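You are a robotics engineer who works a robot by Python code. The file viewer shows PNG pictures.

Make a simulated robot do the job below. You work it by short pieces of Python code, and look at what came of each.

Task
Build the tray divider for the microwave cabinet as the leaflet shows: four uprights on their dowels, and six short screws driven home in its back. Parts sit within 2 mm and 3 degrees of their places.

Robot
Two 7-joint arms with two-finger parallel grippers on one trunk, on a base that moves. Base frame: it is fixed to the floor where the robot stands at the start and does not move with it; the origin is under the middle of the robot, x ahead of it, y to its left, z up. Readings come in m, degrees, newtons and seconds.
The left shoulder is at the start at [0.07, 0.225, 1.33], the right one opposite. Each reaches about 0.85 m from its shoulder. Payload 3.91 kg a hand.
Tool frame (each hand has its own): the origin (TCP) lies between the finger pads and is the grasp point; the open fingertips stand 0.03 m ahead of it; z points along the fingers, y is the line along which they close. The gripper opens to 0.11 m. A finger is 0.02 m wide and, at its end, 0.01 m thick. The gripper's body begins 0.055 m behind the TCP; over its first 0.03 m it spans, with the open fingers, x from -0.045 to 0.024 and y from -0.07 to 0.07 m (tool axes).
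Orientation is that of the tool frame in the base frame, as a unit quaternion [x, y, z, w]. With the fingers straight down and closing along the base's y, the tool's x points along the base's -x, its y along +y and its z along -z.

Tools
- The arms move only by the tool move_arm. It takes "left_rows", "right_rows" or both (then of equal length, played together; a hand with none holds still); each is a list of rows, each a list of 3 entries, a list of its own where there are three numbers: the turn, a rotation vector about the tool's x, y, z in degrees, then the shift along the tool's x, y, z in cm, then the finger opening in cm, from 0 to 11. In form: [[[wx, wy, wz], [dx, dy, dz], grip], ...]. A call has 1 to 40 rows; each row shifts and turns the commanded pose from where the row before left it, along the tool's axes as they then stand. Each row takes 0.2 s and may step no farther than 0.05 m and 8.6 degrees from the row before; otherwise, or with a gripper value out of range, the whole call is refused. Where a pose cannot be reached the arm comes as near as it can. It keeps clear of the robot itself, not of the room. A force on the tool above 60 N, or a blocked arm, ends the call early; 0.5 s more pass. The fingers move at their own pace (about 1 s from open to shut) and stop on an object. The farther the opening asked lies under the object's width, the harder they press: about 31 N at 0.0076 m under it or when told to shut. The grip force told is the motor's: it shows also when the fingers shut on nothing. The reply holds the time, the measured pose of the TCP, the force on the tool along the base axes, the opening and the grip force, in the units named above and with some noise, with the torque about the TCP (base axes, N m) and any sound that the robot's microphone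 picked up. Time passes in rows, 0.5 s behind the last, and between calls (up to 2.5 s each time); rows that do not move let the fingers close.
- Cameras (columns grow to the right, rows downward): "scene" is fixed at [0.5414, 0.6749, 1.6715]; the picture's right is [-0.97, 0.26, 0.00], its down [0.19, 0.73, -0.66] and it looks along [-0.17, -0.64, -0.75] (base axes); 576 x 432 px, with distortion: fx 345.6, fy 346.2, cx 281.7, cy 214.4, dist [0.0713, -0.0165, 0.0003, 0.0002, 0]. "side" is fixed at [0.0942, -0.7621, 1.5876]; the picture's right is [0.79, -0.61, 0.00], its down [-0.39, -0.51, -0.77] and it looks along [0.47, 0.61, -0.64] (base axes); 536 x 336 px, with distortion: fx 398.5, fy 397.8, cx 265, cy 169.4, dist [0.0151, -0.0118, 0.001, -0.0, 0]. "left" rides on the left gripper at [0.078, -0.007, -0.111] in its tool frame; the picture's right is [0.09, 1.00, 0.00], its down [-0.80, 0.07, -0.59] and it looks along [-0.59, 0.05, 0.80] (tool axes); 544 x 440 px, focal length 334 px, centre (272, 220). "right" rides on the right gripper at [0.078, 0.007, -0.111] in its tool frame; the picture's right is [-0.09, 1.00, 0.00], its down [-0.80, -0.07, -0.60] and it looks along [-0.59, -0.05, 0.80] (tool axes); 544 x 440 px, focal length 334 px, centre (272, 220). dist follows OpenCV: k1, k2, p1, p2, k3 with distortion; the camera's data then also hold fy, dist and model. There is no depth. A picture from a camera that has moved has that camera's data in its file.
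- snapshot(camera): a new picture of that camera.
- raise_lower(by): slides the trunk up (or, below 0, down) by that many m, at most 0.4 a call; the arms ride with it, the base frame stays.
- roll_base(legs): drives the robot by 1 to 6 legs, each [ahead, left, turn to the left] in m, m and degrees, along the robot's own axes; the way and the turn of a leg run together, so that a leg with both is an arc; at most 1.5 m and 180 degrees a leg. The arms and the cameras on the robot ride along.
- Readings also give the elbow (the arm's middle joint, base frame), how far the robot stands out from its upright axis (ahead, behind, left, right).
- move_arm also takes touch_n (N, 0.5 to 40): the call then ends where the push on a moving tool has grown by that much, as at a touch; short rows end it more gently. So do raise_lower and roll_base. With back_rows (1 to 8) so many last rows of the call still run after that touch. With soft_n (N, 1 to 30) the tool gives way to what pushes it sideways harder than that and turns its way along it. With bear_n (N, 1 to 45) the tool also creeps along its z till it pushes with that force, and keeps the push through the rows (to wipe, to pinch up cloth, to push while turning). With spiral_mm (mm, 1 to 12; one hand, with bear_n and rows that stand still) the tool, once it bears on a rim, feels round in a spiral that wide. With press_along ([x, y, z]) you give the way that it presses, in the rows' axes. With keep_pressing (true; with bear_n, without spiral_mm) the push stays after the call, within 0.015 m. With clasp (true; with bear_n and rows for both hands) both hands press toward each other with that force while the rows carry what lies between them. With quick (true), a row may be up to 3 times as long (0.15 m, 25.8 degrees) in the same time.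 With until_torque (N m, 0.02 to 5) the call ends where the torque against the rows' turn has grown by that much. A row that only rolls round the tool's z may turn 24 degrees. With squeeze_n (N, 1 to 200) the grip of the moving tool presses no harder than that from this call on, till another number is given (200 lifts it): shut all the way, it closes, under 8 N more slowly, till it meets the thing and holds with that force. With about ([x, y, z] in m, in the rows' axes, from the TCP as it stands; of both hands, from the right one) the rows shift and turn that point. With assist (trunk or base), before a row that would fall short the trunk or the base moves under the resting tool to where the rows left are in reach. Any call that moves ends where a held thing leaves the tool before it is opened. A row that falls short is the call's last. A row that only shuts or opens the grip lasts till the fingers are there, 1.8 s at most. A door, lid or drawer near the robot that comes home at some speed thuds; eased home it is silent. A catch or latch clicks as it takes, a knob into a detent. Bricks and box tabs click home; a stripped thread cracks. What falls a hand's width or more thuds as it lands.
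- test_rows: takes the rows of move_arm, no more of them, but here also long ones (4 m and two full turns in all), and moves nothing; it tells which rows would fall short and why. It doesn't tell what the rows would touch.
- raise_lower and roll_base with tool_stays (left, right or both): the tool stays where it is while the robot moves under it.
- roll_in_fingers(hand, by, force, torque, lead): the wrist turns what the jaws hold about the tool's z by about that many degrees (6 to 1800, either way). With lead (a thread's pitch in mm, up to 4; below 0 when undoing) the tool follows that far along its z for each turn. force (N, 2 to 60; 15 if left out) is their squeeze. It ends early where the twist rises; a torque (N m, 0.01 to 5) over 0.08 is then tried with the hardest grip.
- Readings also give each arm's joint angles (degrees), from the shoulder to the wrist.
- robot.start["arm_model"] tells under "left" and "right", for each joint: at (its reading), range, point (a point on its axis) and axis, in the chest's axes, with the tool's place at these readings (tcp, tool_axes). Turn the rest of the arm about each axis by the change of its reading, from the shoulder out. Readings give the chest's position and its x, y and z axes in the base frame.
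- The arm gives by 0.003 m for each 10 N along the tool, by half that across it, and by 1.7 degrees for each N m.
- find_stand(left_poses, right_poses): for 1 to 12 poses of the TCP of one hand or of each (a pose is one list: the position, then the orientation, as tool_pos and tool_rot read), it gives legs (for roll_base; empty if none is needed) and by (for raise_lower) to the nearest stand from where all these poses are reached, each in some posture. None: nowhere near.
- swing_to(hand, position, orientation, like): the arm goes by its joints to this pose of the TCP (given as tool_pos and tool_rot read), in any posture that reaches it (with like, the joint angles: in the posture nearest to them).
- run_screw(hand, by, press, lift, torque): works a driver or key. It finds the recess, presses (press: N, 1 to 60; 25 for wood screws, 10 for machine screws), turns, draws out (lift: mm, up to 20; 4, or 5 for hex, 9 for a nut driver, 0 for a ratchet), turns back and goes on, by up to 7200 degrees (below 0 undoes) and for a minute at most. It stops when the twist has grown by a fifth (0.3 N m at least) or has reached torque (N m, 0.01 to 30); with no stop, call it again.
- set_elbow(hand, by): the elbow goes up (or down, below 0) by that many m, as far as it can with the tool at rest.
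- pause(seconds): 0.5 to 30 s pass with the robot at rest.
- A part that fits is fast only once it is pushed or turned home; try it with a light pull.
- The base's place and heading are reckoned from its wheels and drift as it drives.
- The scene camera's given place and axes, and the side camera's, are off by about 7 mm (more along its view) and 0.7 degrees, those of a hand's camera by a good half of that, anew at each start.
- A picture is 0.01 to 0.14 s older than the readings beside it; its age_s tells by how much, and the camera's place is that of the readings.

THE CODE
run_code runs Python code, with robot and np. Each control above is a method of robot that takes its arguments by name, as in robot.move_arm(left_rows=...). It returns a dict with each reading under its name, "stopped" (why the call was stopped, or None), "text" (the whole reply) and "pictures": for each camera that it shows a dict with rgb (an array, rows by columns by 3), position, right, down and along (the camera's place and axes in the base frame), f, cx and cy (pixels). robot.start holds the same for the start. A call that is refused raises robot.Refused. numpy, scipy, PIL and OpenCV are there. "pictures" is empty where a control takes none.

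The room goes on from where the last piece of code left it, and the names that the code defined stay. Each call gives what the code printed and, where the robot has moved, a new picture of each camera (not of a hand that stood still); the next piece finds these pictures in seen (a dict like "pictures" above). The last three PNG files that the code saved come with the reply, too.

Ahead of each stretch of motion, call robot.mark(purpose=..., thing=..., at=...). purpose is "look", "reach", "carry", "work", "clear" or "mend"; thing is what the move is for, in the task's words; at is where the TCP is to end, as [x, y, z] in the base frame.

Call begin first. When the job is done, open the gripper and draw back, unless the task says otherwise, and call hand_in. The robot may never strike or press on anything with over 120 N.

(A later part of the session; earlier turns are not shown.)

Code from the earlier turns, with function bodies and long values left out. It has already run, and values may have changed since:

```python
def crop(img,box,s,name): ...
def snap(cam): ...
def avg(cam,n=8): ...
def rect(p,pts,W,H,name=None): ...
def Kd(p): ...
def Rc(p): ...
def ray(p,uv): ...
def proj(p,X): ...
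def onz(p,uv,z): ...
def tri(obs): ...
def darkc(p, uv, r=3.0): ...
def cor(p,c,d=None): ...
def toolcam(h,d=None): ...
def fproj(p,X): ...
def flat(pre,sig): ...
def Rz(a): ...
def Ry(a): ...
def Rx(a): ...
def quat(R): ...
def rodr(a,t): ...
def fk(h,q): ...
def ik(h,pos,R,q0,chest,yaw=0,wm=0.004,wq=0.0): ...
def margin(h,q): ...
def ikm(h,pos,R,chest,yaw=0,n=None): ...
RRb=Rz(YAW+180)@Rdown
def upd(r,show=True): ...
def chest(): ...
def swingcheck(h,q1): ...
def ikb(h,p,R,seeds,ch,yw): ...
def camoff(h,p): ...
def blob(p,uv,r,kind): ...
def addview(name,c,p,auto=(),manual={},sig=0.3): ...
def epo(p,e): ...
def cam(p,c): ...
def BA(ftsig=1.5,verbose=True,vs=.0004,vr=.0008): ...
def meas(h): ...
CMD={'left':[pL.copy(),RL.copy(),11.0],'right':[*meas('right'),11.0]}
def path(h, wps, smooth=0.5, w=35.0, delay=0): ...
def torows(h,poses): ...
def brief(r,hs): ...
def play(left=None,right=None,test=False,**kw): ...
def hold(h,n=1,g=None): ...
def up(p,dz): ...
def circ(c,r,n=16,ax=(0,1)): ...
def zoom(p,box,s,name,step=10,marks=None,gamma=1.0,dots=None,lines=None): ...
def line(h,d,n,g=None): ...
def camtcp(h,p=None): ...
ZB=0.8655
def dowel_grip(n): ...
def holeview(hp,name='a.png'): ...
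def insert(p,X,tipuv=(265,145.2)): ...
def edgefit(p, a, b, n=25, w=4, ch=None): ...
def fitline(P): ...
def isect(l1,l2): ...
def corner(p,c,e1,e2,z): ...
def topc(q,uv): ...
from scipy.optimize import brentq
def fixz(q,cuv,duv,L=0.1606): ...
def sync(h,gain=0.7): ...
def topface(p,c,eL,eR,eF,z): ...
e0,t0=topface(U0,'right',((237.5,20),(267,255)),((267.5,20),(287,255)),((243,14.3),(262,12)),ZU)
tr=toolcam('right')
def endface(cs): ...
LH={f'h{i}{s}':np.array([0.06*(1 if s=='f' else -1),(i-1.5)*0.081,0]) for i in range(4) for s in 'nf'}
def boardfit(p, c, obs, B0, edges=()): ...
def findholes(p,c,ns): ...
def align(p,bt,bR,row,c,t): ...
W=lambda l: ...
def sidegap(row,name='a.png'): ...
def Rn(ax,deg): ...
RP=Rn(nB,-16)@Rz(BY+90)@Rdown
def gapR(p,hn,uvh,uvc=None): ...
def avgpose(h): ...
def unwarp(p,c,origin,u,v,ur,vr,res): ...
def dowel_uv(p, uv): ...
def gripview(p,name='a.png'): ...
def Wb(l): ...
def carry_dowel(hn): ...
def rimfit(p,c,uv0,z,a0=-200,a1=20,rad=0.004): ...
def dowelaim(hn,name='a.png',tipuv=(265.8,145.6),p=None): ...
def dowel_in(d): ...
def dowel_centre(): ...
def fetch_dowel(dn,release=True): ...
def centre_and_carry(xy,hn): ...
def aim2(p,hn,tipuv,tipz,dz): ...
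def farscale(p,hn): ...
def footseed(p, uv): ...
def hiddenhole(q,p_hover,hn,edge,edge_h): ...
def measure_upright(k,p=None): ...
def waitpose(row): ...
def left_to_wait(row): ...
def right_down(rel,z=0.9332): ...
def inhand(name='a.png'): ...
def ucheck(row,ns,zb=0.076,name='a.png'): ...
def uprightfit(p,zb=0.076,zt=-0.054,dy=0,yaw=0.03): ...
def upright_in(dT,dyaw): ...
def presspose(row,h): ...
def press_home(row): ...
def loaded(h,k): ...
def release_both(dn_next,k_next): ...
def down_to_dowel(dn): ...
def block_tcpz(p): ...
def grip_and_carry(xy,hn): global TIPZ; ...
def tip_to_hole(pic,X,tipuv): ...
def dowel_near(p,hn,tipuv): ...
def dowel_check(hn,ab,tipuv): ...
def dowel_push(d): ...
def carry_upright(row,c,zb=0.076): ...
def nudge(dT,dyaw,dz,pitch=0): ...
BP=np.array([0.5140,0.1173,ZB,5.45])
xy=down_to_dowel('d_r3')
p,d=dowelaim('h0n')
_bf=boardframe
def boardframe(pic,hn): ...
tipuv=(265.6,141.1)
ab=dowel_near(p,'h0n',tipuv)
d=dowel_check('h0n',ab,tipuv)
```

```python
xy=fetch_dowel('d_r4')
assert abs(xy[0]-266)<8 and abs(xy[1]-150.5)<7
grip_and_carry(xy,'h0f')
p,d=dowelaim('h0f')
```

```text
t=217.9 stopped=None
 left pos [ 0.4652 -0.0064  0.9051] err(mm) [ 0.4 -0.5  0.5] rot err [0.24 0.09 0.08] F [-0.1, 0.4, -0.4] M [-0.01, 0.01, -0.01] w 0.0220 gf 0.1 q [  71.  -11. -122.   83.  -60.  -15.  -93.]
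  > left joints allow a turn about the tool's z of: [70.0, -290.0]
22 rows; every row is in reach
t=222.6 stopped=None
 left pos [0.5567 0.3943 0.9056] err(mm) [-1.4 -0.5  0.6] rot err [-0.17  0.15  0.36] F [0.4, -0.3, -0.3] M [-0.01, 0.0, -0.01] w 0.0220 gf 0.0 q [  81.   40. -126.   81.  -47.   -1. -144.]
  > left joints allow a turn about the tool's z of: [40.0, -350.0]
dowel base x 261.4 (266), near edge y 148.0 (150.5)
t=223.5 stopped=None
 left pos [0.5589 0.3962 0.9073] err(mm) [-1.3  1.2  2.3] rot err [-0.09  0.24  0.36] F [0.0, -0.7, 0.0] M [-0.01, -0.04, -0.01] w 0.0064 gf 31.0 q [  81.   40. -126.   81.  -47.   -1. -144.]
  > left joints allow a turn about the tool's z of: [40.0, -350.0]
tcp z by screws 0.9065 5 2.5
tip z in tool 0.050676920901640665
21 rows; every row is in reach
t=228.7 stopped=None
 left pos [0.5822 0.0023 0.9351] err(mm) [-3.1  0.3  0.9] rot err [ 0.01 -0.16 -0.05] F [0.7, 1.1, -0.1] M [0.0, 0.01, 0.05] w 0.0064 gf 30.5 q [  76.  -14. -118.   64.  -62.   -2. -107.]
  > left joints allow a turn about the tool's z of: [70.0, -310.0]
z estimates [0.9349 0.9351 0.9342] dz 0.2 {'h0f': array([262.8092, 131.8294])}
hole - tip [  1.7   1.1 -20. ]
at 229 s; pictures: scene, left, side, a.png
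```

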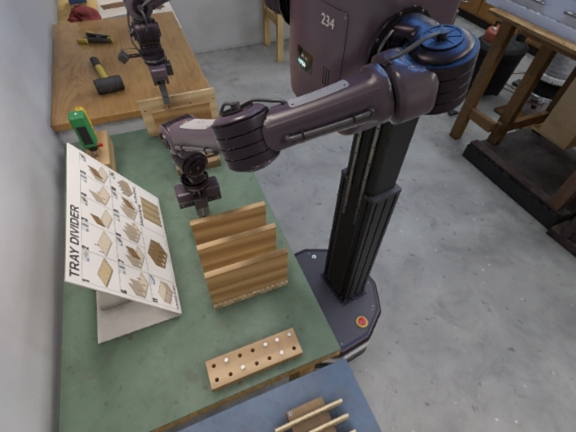

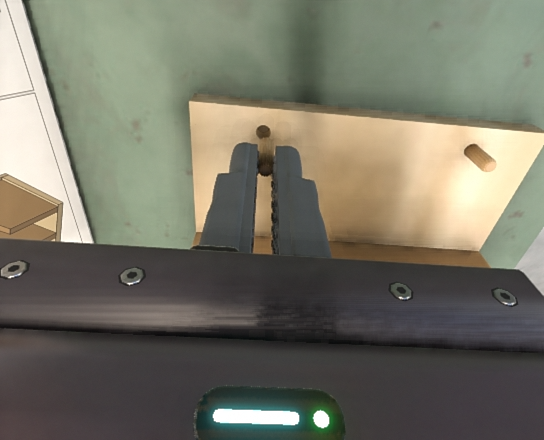

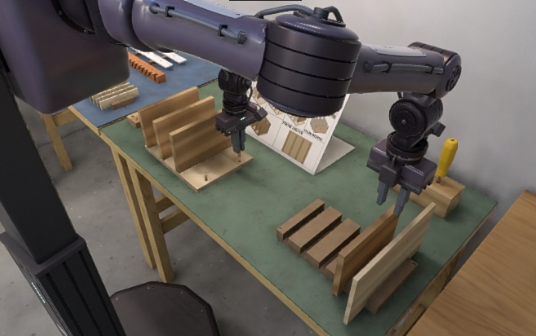

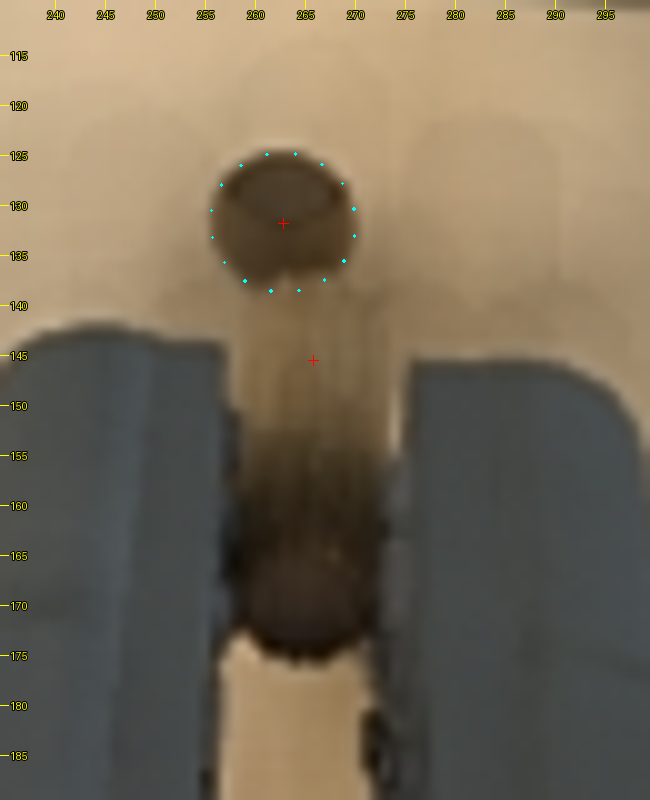

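```python
TIPZ=0.0506; tipuv=(265.7,143.4)
ab=dowel_near(p,'h0f',tipuv)
d=dowel_check('h0f',ab,tipuv)
```

```text
ref [470.8 150. ] dz -0.3 yaw 5.43 hole to side edge 13.60
hole in board frame [ 0.1199 -0.0001]
hole - tip [  1.49   2.16 -19.96]
t=229.8 stopped=None
 left pos [0.5851 0.005  0.9177] err(mm) [-1.7  0.4  0.5] rot err [ 0.01 -0.16  0.04] F [-0.6, -0.8, -0.3] M [0.01, 0.01, 0.0] w 0.0064 gf 31.0 q [  72.  -14. -117.   60.  -62.   -4. -110.]
  > left joints allow a turn about the tool's z of: [70.0, -280.0]
ref [492.4 160.5] dz -0.1 yaw 5.35 hole to side edge 13.57
hole - tip [-0.78 -0.25 -2.85]
at 230 s; pictures: scene, left, side, a.png
```

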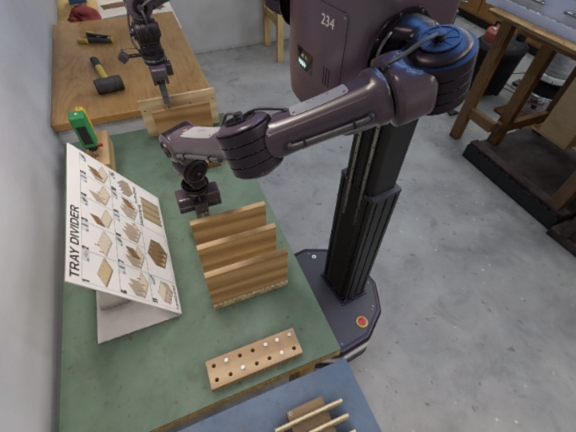

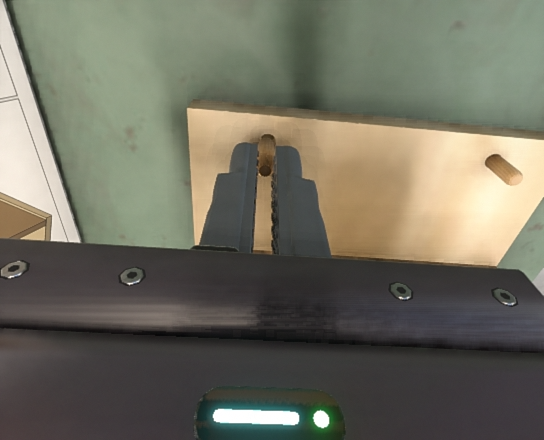

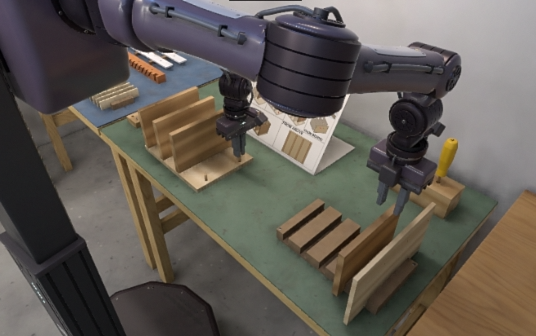

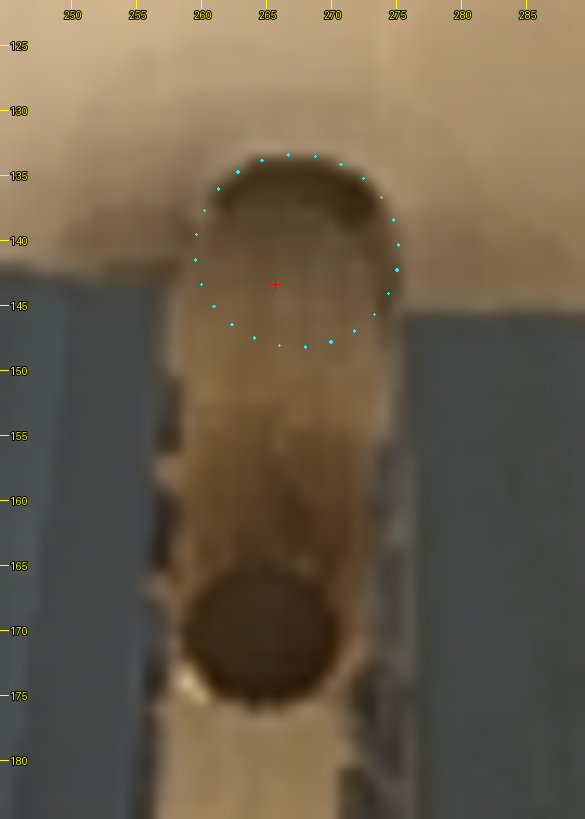

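```python
dep=dowel_push(d)
if dep>0.007:
    sync('right',0.5); rel,tt=measure_upright(3); print(rel)
```

```text
t=232.4 stopped=stopped in row 11 (left hand): the force on the tool changed by as much as was asked; the commanded pose now lies on the row's line, as far along as the tool got
 left pos [0.5849 0.0033 0.9076] err(mm) [-1.1 -1.2 11.7] rot err [0.   0.   0.04] F [-0.4, -0.6, -3.3] M [-0.01, 0.06, 0.0] w 0.0064 gf 31.1 q [  69.  -14. -115.   57.  -63.   -7. -114.]
  > left joints allow a turn about the tool's z of: [70.0, -260.0]
  > stopped in row 11 (left hand): the force on the tool changed by as much as was asked; the commanded pose now lies on the row's line, as far along as the tool got
tip depth 8.9 mm (home 9-10)
yaw 5.61 5.94 thick 14.3 end [ 0.6918 -0.4505  0.9868] mid [ 0.5923 -0.4605  0.9868]
[ 0.0576  0.0103 -0.0603]
at 232 s; pictures: scene, left, side, b.png, c.png
```

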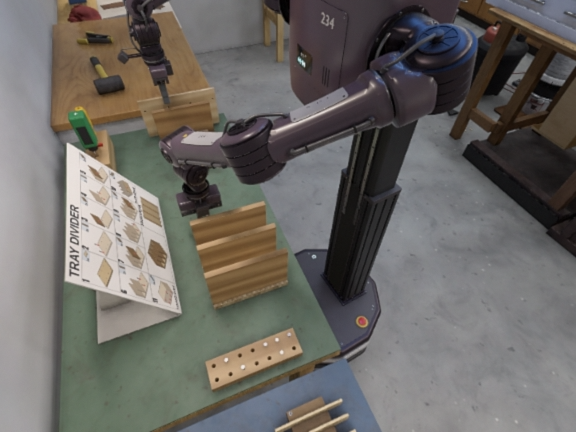

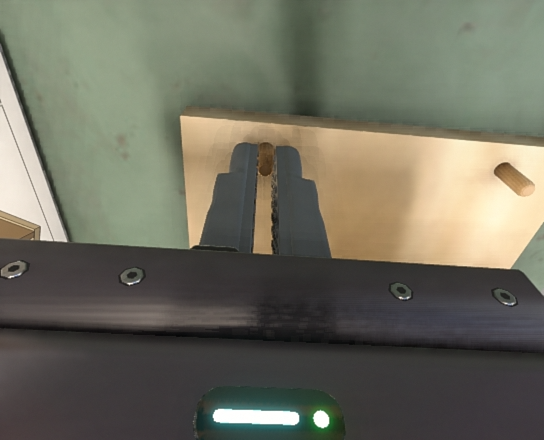

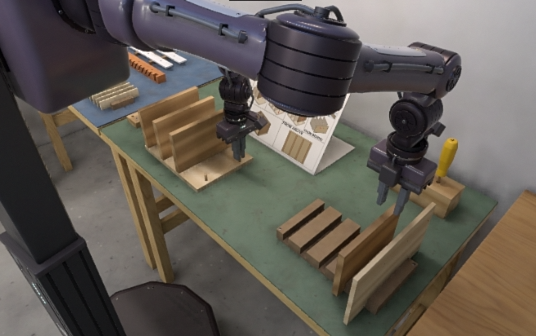

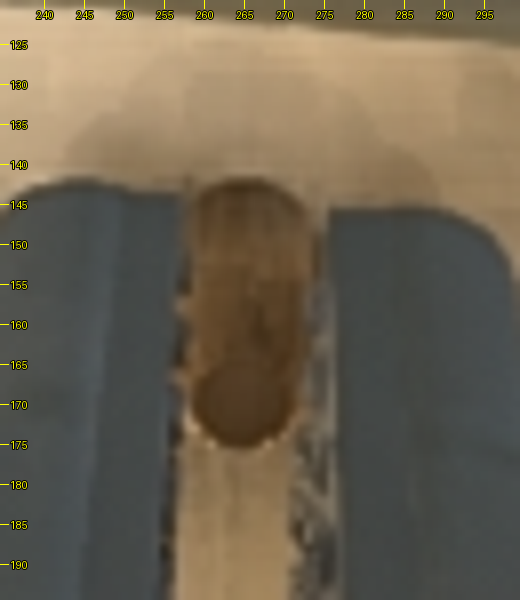

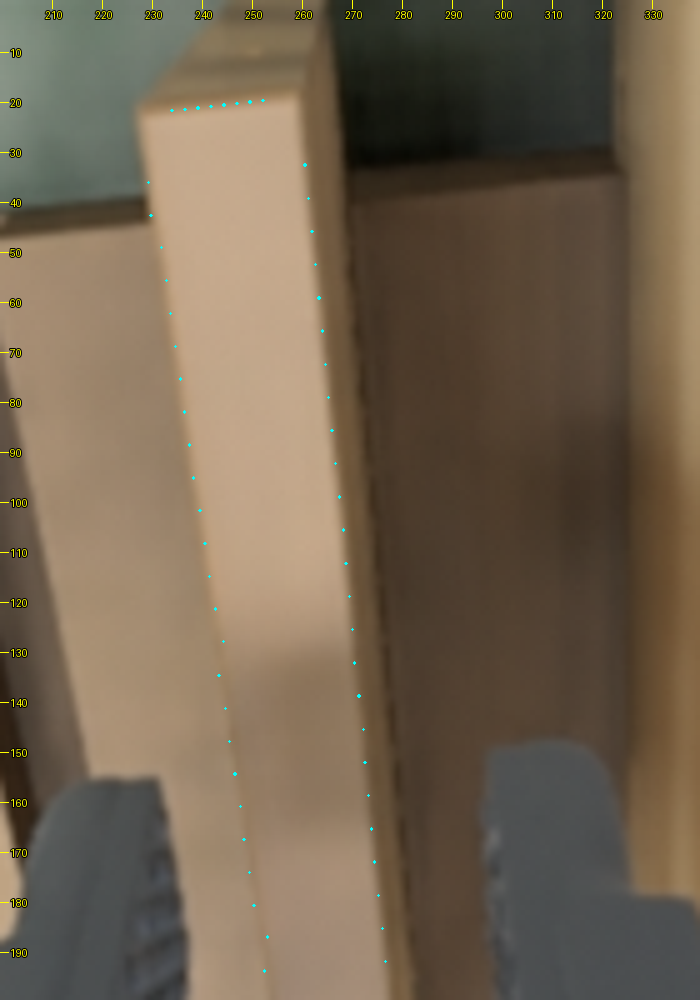

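```python
ch,yw=chest()
for h_ in (0.13,0.155): print(ik('left',presspose(0,h_),RP,[95,-15,-119,110,-69,-20,-60],ch,yw))
print(ik('right',Wb([0.0425,-0.1215,0.075]),RRb,[74,30,-108,100,-68,-16,-10],ch,yw))
gp,pr_=right_down(rel+0.0015*t0,0.951)
robot.mark(purpose='reach',thing='upright',at=gp.tolist())
r=play(left=hold('left',1,2.2)); sync('left',0.6)
pl_=left_to_wait(0)
t=play(left=pl_,right=pr_,test=True)
if 'every row' in t['text']: r=play(left=pl_,right=pr_)
ZB3=0.094
def uprightfit(p,zb=0.076,yaw=0.03,xe=0.056):
    A=fproj(tr,np.array([[xe,0.0073,zb],[-0.002,0.0073,zb],[xe,-0.006,zb],[xe,0.006,zb]]))
    A[1]=A[0]+(A[1]-A[0])*(143-A[0][1])/(A[1][1]-A[0][1])
    eR=edgefit(p,A[0]+[0.4,6],A[1],n=40,w=3.0,ch=lambda f:f.sum(2))
    eE=edgefit(p,A[2]+[2,0],A[3]+[-1,0],n=10,w=3.0,ch=lambda f:f.sum(2))
    lR=fitline(onz(tr,eR,zb)); t=lR[1]*np.sign(lR[1][0]); n=np.array([-t[1],t[0],0])
    E=np.median(onz(tr,eE,zb),0); c=lR[0]+t*((E-lR[0])@t)-0.0075*n
    print('upright end centre (tool, mm)',(c*1000).round(2),'yaw in hand',np.degrees(np.arctan2(t[1],t[0])).round(2))
    t2=Rz(yaw)@[1,0,0]; return c-0.03*t+0.03*t2,t2,np.vstack([eR,eE])
p=avg('right',2); c,t,pts=uprightfit(p,ZB3); zoom(p,(170,0,330,170),5,'a.png',dots=pts)
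```

```text
(array([  88.2745,  -15.0922, -115.6896,  106.7409,  -72.3102,  -23.3453,  -66.5897]), np.float64(0.0001540675976230792), array([0.4792, 0.2241, 1.3984]))
(array([  94.4776,  -15.8167, -114.011 ,  109.9183,  -71.6564,  -18.5723,  -63.4436]), np.float64(0.00015510375389334475), array([0.4789, 0.22  , 1.4297]))
(array([  73.3052,   30.146 , -110.6849,   98.1664,  -63.0214,  -18.1074,  -15.5886]), np.float64(1.7280772407894878e-05), array([ 0.5685, -0.2575,  1.3309]))
t=233.3 stopped=None
 left pos [0.5835 0.0042 0.9089] err(mm) [-1.4  0.9  1.3] rot err [ 0.02 -0.32  0.16] F [0.1, 0.2, -0.2] M [-0.02, 0.01, 0.01] w 0.0223 gf 0.1 q [  69.  -14. -115.   58.  -63.   -7. -114.]
  > left joints allow a turn about the tool's z of: [70.0, -260.0]
11 rows; every row is in reach
t=236.0 stopped=None
 left pos [0.4297 0.0943 1.0616] err(mm) [-1.3  1.5 -0.4] rot err [-0.04 -0.11 -0.21] F [0.0, 0.5, 0.0] M [0.0, 0.02, 0.02] w 0.0000 gf 22.5 q [  98.    2. -117.  130.  -72.  -25.  -63.]
 right pos [ 0.6385 -0.4539  0.9494] err(mm) [ 3.2  1.5 -1.6] rot err [-0.23 -0.01 -0.07] F [-0.4, -0.9, 0.6] M [0.0, 0.02, -0.02] w 0.0281 gf 0.1 q [  80.   83. -120.   80.  -51.    5.  -83.]
  > left joints allow a turn about the tool's z of: [110.0, -240.0]
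  > right joints allow a turn about the tool's z of: [250.0, -90.0]
upright end centre (tool, mm) [55.34  1.26 94.  ] yaw in hand 0.46
at 236 s; pictures: scene, right, left, side, a.png
```

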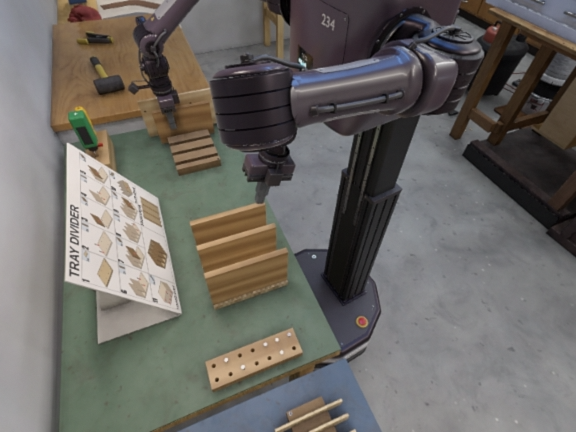

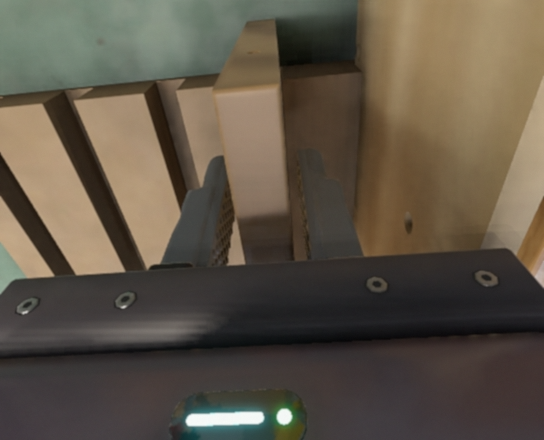

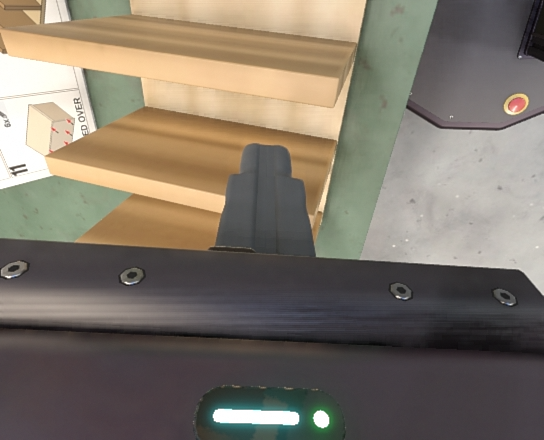

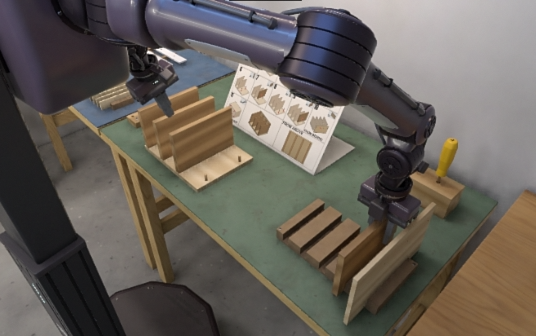

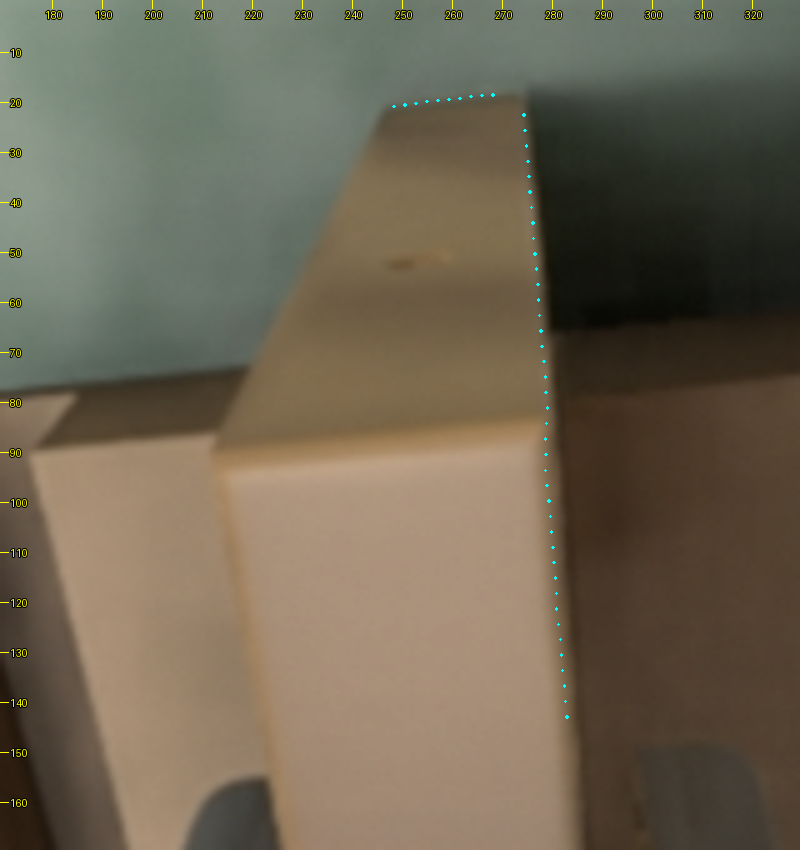

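```python
ZB3=0.093
carry_upright(0,c,ZB3)
def ucheck0(zb=ZB3,name='a.png'):
    p=avg('right',4); pr=cor(p,'right')
    def edge(a,b,w=7):
        A,B=fproj(pr,Wb(a)),fproj(pr,Wb(b)); E=edgefit(p,A,B,n=30,w=w,ch=lambda f:f[...,0]-f[...,1]*0.6); l=fitline(E); pj=lambda P:l[0]+l[1]*((P-l[0])@l[1]); return (np.array(a),np.array(b),edgefit(p,pj(A),pj(B),n=30,w=2.5))
    edges=[edge([0.094,-0.135,0],[0.02,-0.135,0],5),edge([0.1,-0.06,0],[0.1,-0.105,0],6)]
    bt,bR,bx=boardfit(p,'right',{},BP,edges); c,t,pts=uprightfit(p,zb,xe=0.0555)
    zoom(p,(130,0,340,170),5,name,step=10,dots=np.vstack([pts]+[e[2] for e in edges]),marks=[fproj(pr,bt+bR@LH['crf'])])
    return (p,)+align(p,bt,bR,0,c,t)+(bx,)
p,dT,dyaw,bx=ucheck0()
```

```text
t=236.6 stopped=None
 right pos [ 0.636  -0.4554  0.9493] err(mm) [ 0.5  1.2 -1.7] rot err [ 0.34  0.02 -0.07] F [-0.6, -1.2, -0.1] M [-0.06, 0.03, 0.04] w 0.0151 gf 30.6 q [  80.   84. -120.   80.  -51.    6.  -84.]
  > right joints allow a turn about the tool's z of: [250.0, -90.0]
22 rows; every row is in reach
t=241.2 stopped=None
 right pos [0.5728 0.001  0.988 ] err(mm) [2.2 0.9 0.5] rot err [ 0.01 -0.11  0.05] F [0.5, 1.2, -3.7] M [0.02, -0.13, 0.01] w 0.0151 gf 31.4 q [  80.   33. -110.  106.  -68.  -15.  -10.]
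  > right joints allow a turn about the tool's z of: [190.0, -170.0]
board [ 0.5139  0.118   0.8655  5.6033 -0.0001  0.    ] res []
upright end centre (tool, mm) [56.54 -0.25 93.  ] yaw in hand 0.02
dowel - hole (board axes, mm): far [ -3.91   1.3  -29.52] near [ -3.91   1.34 -29.57]
turn -0.02 TCP shift [ -4.02   0.91 -29.54] tool tilt [-0.02 -0.08]
at 241 s; pictures: scene, right, side, a.png
```

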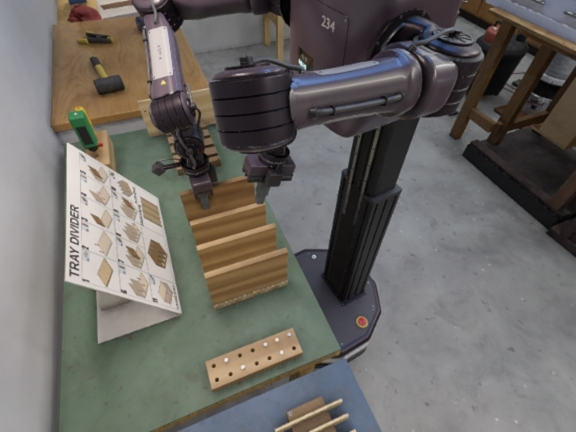

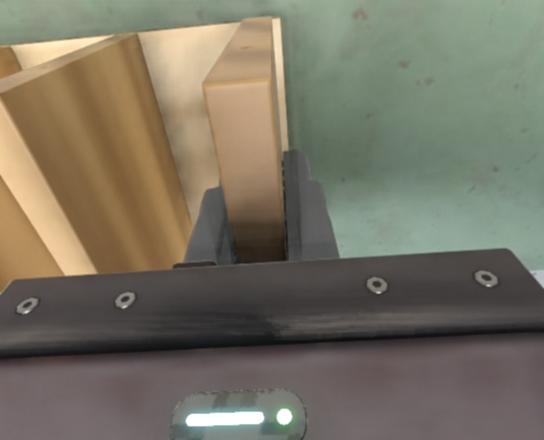

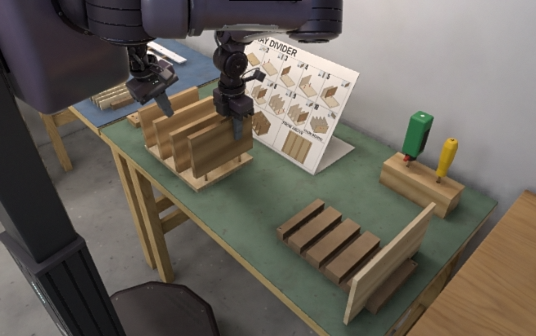

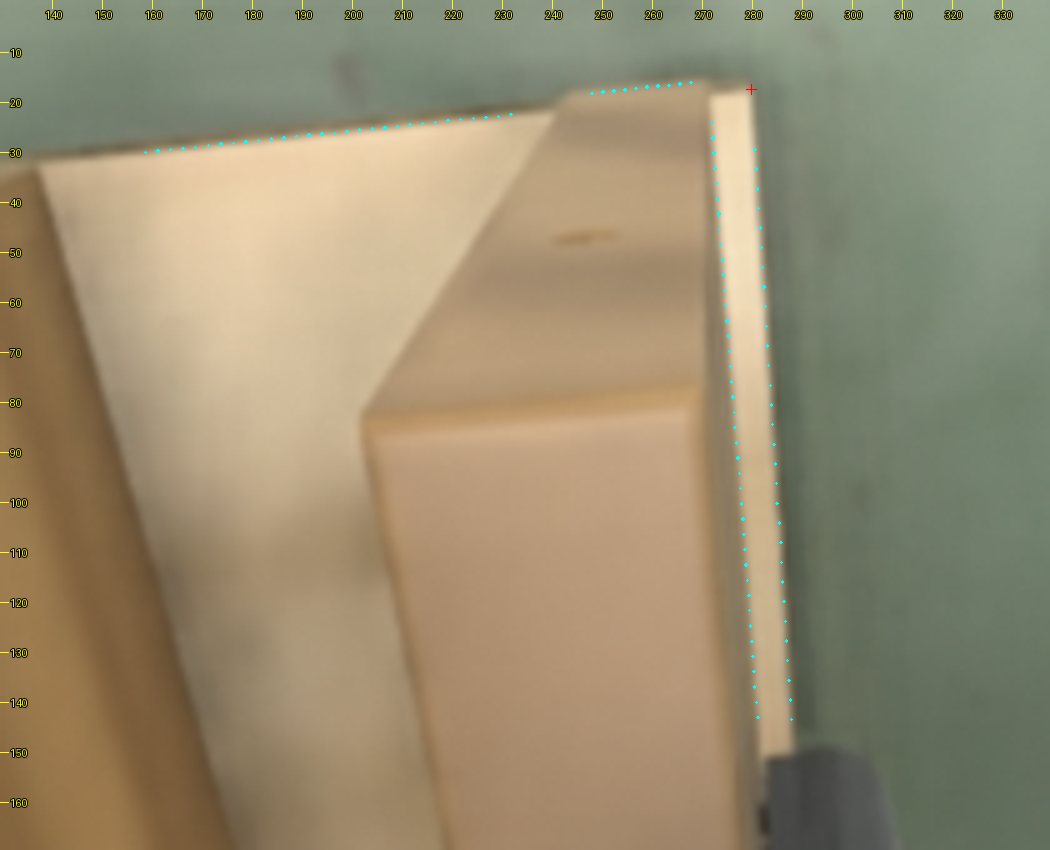

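```python
r=nudge(dT+[0.0002,-0.0003,0],dyaw,dT[2]+0.0232,0)
p,dT,dyaw,bx=ucheck0()
```

```text
t=242.1 stopped=None
 right pos [0.567  0.0018 0.9813] err(mm) [0.2 1.  0.1] rot err [ 0.01 -0.11  0.19] F [0.7, -0.2, -2.9] M [0.04, -0.08, -0.01] w 0.0151 gf 31.2 q [  80.   33. -110.  106.  -67.  -15.  -10.]
  > right joints allow a turn about the tool's z of: [190.0, -180.0]
board [ 0.5142  0.1175  0.8655  5.6281 -0.0001  0.    ] res []
upright end centre (tool, mm) [56.52 -0.24 93.  ] yaw in hand 0.03
dowel - hole (board axes, mm): far [  0.49  -0.43 -24.55] near [  0.49  -0.37 -24.46]
turn -0.03 TCP shift [  0.53  -0.37 -24.5 ] tool tilt [ 0.05 -0.09]
at 242 s; pictures: scene, right, side, a.png
```

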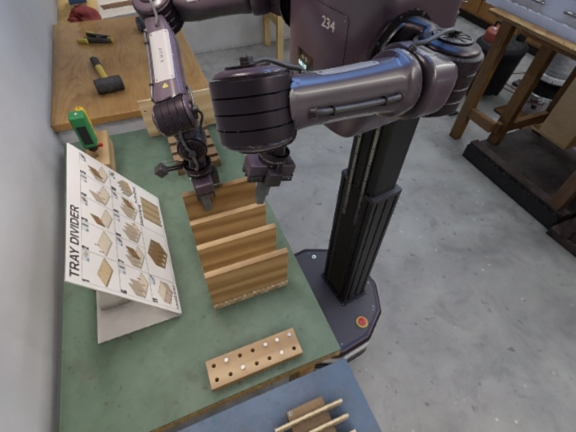

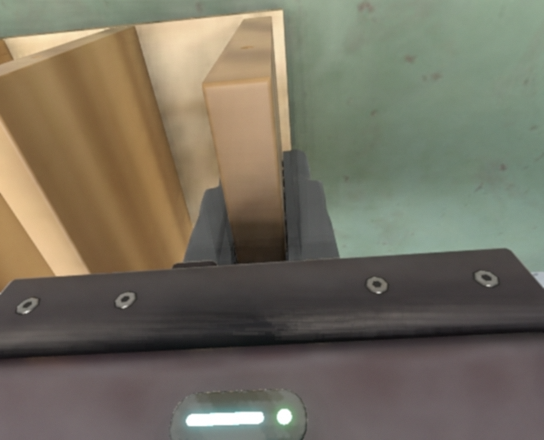

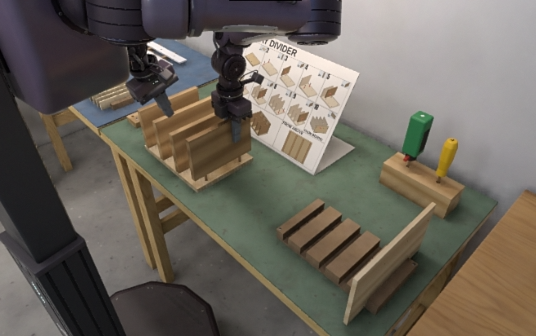

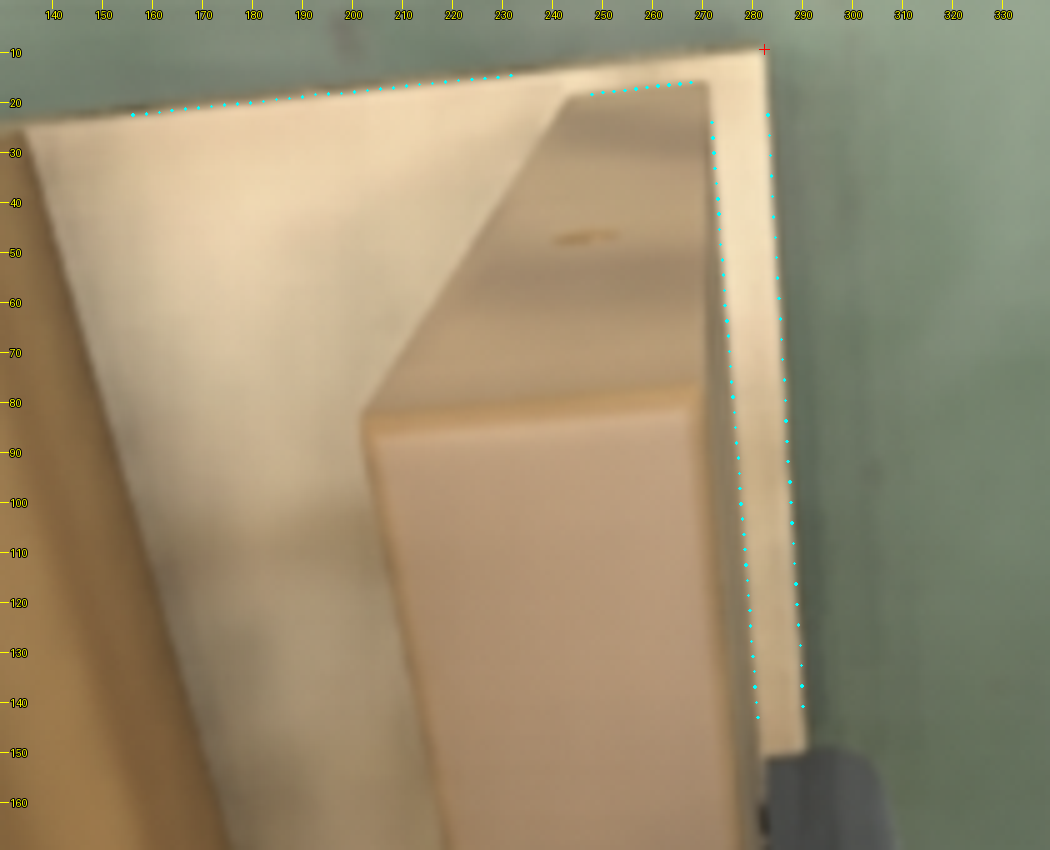

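```python
upright_in(dT,dyaw)
res=ucheck0(); print(res[1:])
```

```text
t=244.3 stopped=stopped in row 8 (right hand): the force on the tool changed by as much as was asked; the commanded pose now lies on the row's line, as far along as the tool got
 right pos [0.5692 0.0005 0.9736] err(mm) [ 1.8  0.1 12.4] rot err [0.1  0.35 0.1 ] F [0.3, 0.4, -4.3] M [0.0, -0.06, -0.02] w 0.0151 gf 31.2 q [  79.   33. -110.  105.  -66.  -16.  -11.]
  > right joints allow a turn about the tool's z of: [190.0, -170.0]
  > stopped in row 8 (right hand): the force on the tool changed by as much as was asked; the commanded pose now lies on the row's line, as far along as the tool got
gap now about 32.4 mm
board [ 0.5137  0.118   0.8655  5.5201 -0.0001  0.    ] res []
upright end centre (tool, mm) [56.58 -0.21 93.  ] yaw in hand 0.04
dowel - hole (board axes, mm): far [  0.28  -0.15 -15.5 ] near [  0.28  -0.24 -16.26]
turn 0.04 TCP shift [  0.29  -0.14 -15.88] tool tilt [-0.37  0.03]
(array([ 0.0003, -0.0001, -0.0159]), np.float64(0.03938744476443448), array([ 0.5137,  0.118 ,  0.8655,  5.5201, -0.0001,  0.    ]))
at 244 s; pictures: scene, right, side, a.png
```

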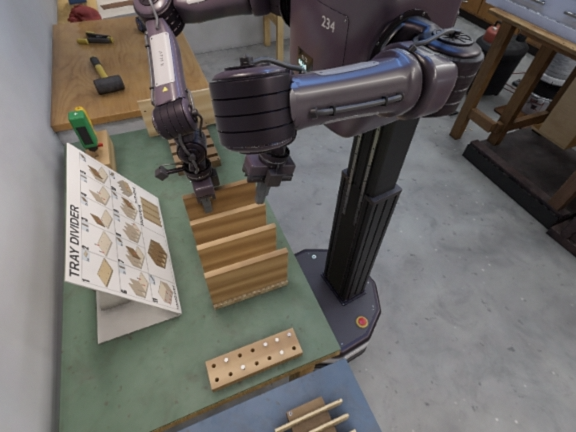

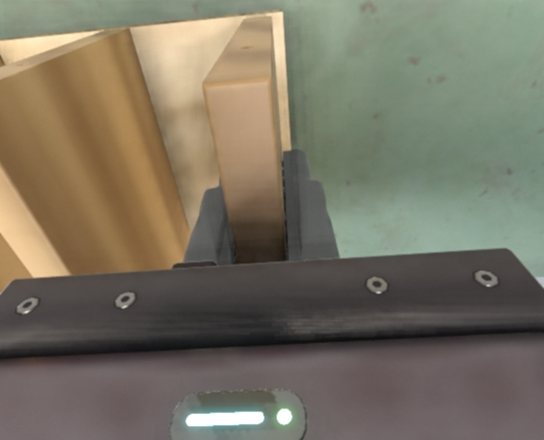

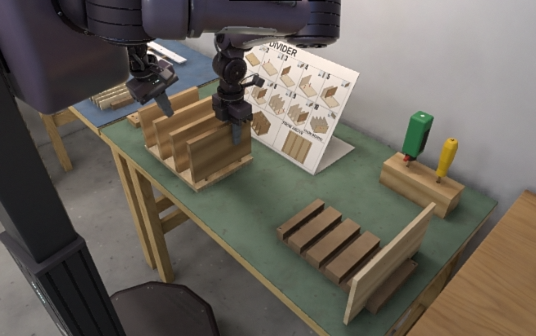

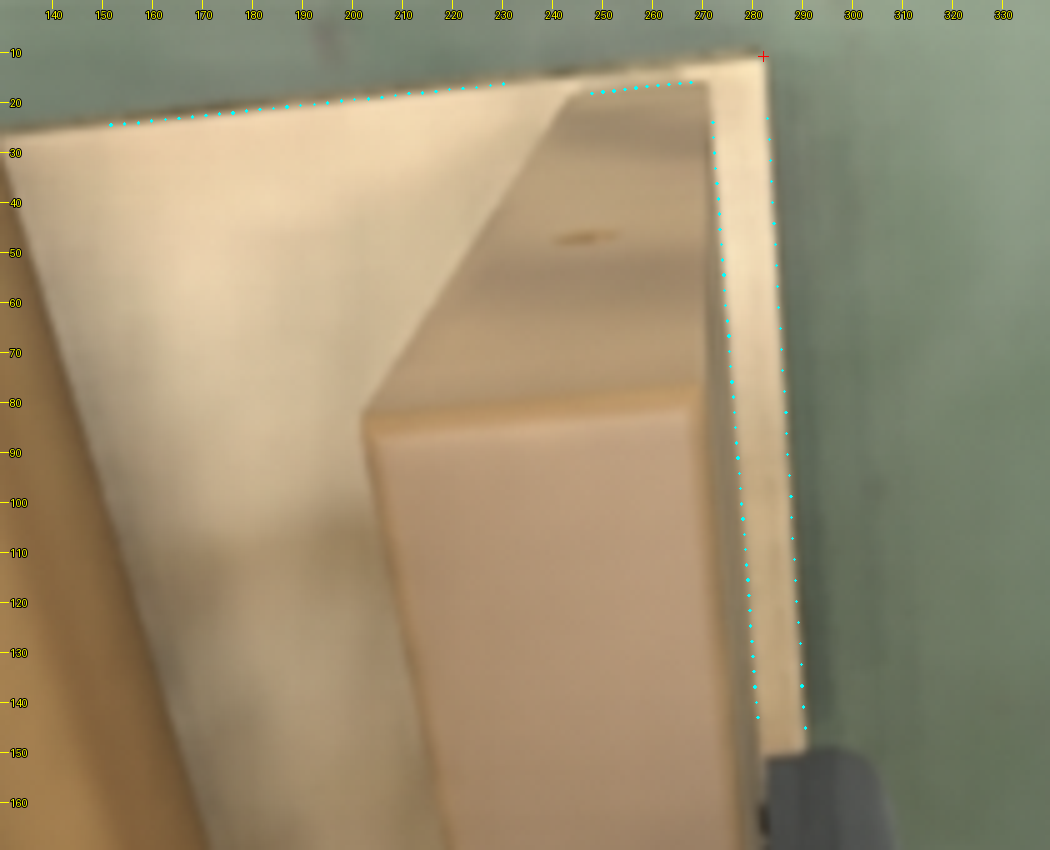

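```python
sync('right',0.7)
g0,R0,_=CMD['right']
robot.mark(purpose='work',thing='upright',at=[float(g0[0]),float(g0[1]),0.9405])
ps=[(g0,R0,2.0)]*3+[(up(g0,-d),R0,2.0) for d in (0.005,0.010,0.014,0.016,0.018)]
r=play(right=ps,touch_n=8)
r=play(right=hold('right',1,0.0))
print(avgpose('right')[0])
```

```text
t=246.8 stopped=None
 right pos [0.5673 0.0004 0.9553] err(mm) [-1.8 -0.3 -0.5] rot err [-0.08 -0.36 -0.12] F [0.9, -1.1, 0.4] M [0.0, 0.01, -0.02] w 0.0202 gf 0.1 q [  77.   32. -111.  102.  -64.  -17.  -13.]
  > right joints allow a turn about the tool's z of: [190.0, -170.0]
t=248.1 stopped=None
 right pos [0.5675 0.0004 0.9555] err(mm) [-1.6 -0.3 -0.3] rot err [-0.08 -0.24 -0.  ] F [-0.8, 1.9, 1.4] M [0.05, 0.05, -0.01] w 0.0148 gf 30.9 q [  77.   32. -111.  103.  -64.  -17.  -13.]
  > right joints allow a turn about the tool's z of: [190.0, -170.0]
[0.5682 0.0009 0.9555]
at 248 s; pictures: scene, right, side
```

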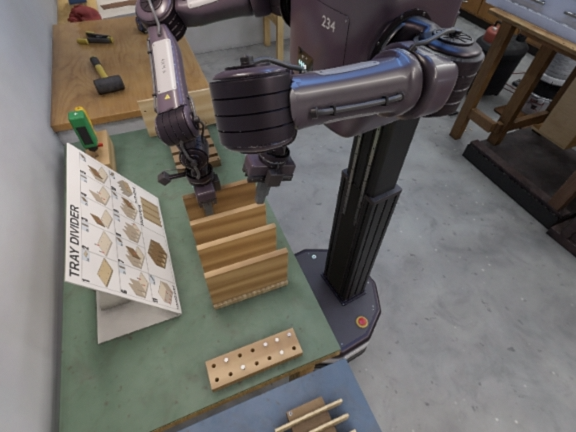

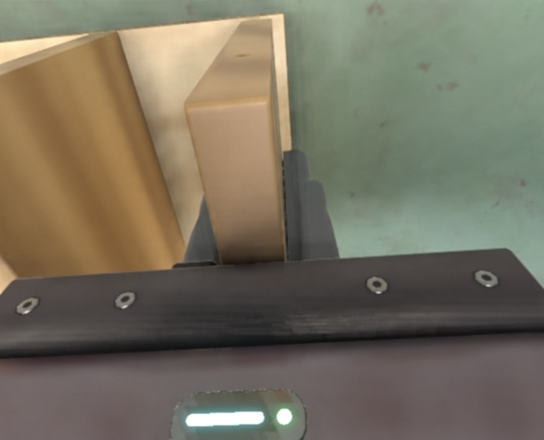

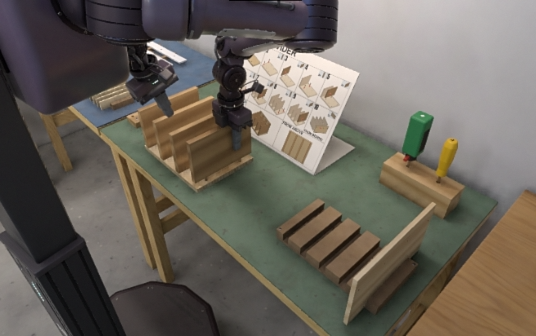

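```python
press_home(0)
sd=sidegap(0)
```

```text
t=249.6 stopped=None
 right pos [0.5683 0.0019 0.9481] err(mm) [-0.8  1.2 -7.7] rot err [-0.09 -0.13  0.11] F [-2.8, -5.0, 43.3] M [-0.15, 0.34, -0.03] w 0.0148 gf 31.1 q [  76.   31. -111.  100.  -64.  -17.  -14.]
  > right joints allow a turn about the tool's z of: [200.0, -170.0]
gap 8.1
t=252.1 stopped=None
 left pos [ 0.4523 -0.0105  1.0395] err(mm) [ 0.7  0.2 -0.9] rot err [-0.04 -0.11 -0.21] F [0.3, -0.2, 0.3] M [0.04, -0.01, -0.03] w 0.0000 gf 21.8 q [  95.  -17. -115.  109.  -71.  -18.  -64.]
  > left joints allow a turn about the tool's z of: [50.0, -240.0]
t=253.4 stopped=stopped in row 4 (left hand): the force on the tool changed by as much as was asked; the commanded pose now lies on the row's line, as far along as the tool got
 left pos [ 0.4513 -0.0111  1.0349] err(mm) [-0.3 -0.4  8.5] rot err [-0.04 -0.11 -0.21] F [0.2, 0.0, -0.1] M [-0.03, -0.03, 0.02] w 0.0000 gf 21.9 q [  94.  -17. -115.  108.  -70.  -19.  -64.]
  > left joints allow a turn about the tool's z of: [40.0, -240.0]
  > stopped in row 4 (left hand): the force on the tool changed by as much as was asked; the commanded pose now lies on the row's line, as far along as the tool got
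t=255.6 stopped=None
 left pos [ 0.4503 -0.0106  1.0261] err(mm) [-1.   0.5 -8.8] rot err [-0.05 -0.42 -0.09] F [-2.3, 4.1, 45.3] M [0.06, 0.12, 0.01] w 0.0000 gf 21.6 q [  93.  -18. -117.  107.  -69.  -20.  -64.]
  > left joints allow a turn about the tool's z of: [20.0, -240.0]
[-2.6, -6.0, 42.8] [0.5668, 0.0007, 0.9387]
gap by reading -0.8
at 256 s; pictures: scene, right, left, side, a.png
```

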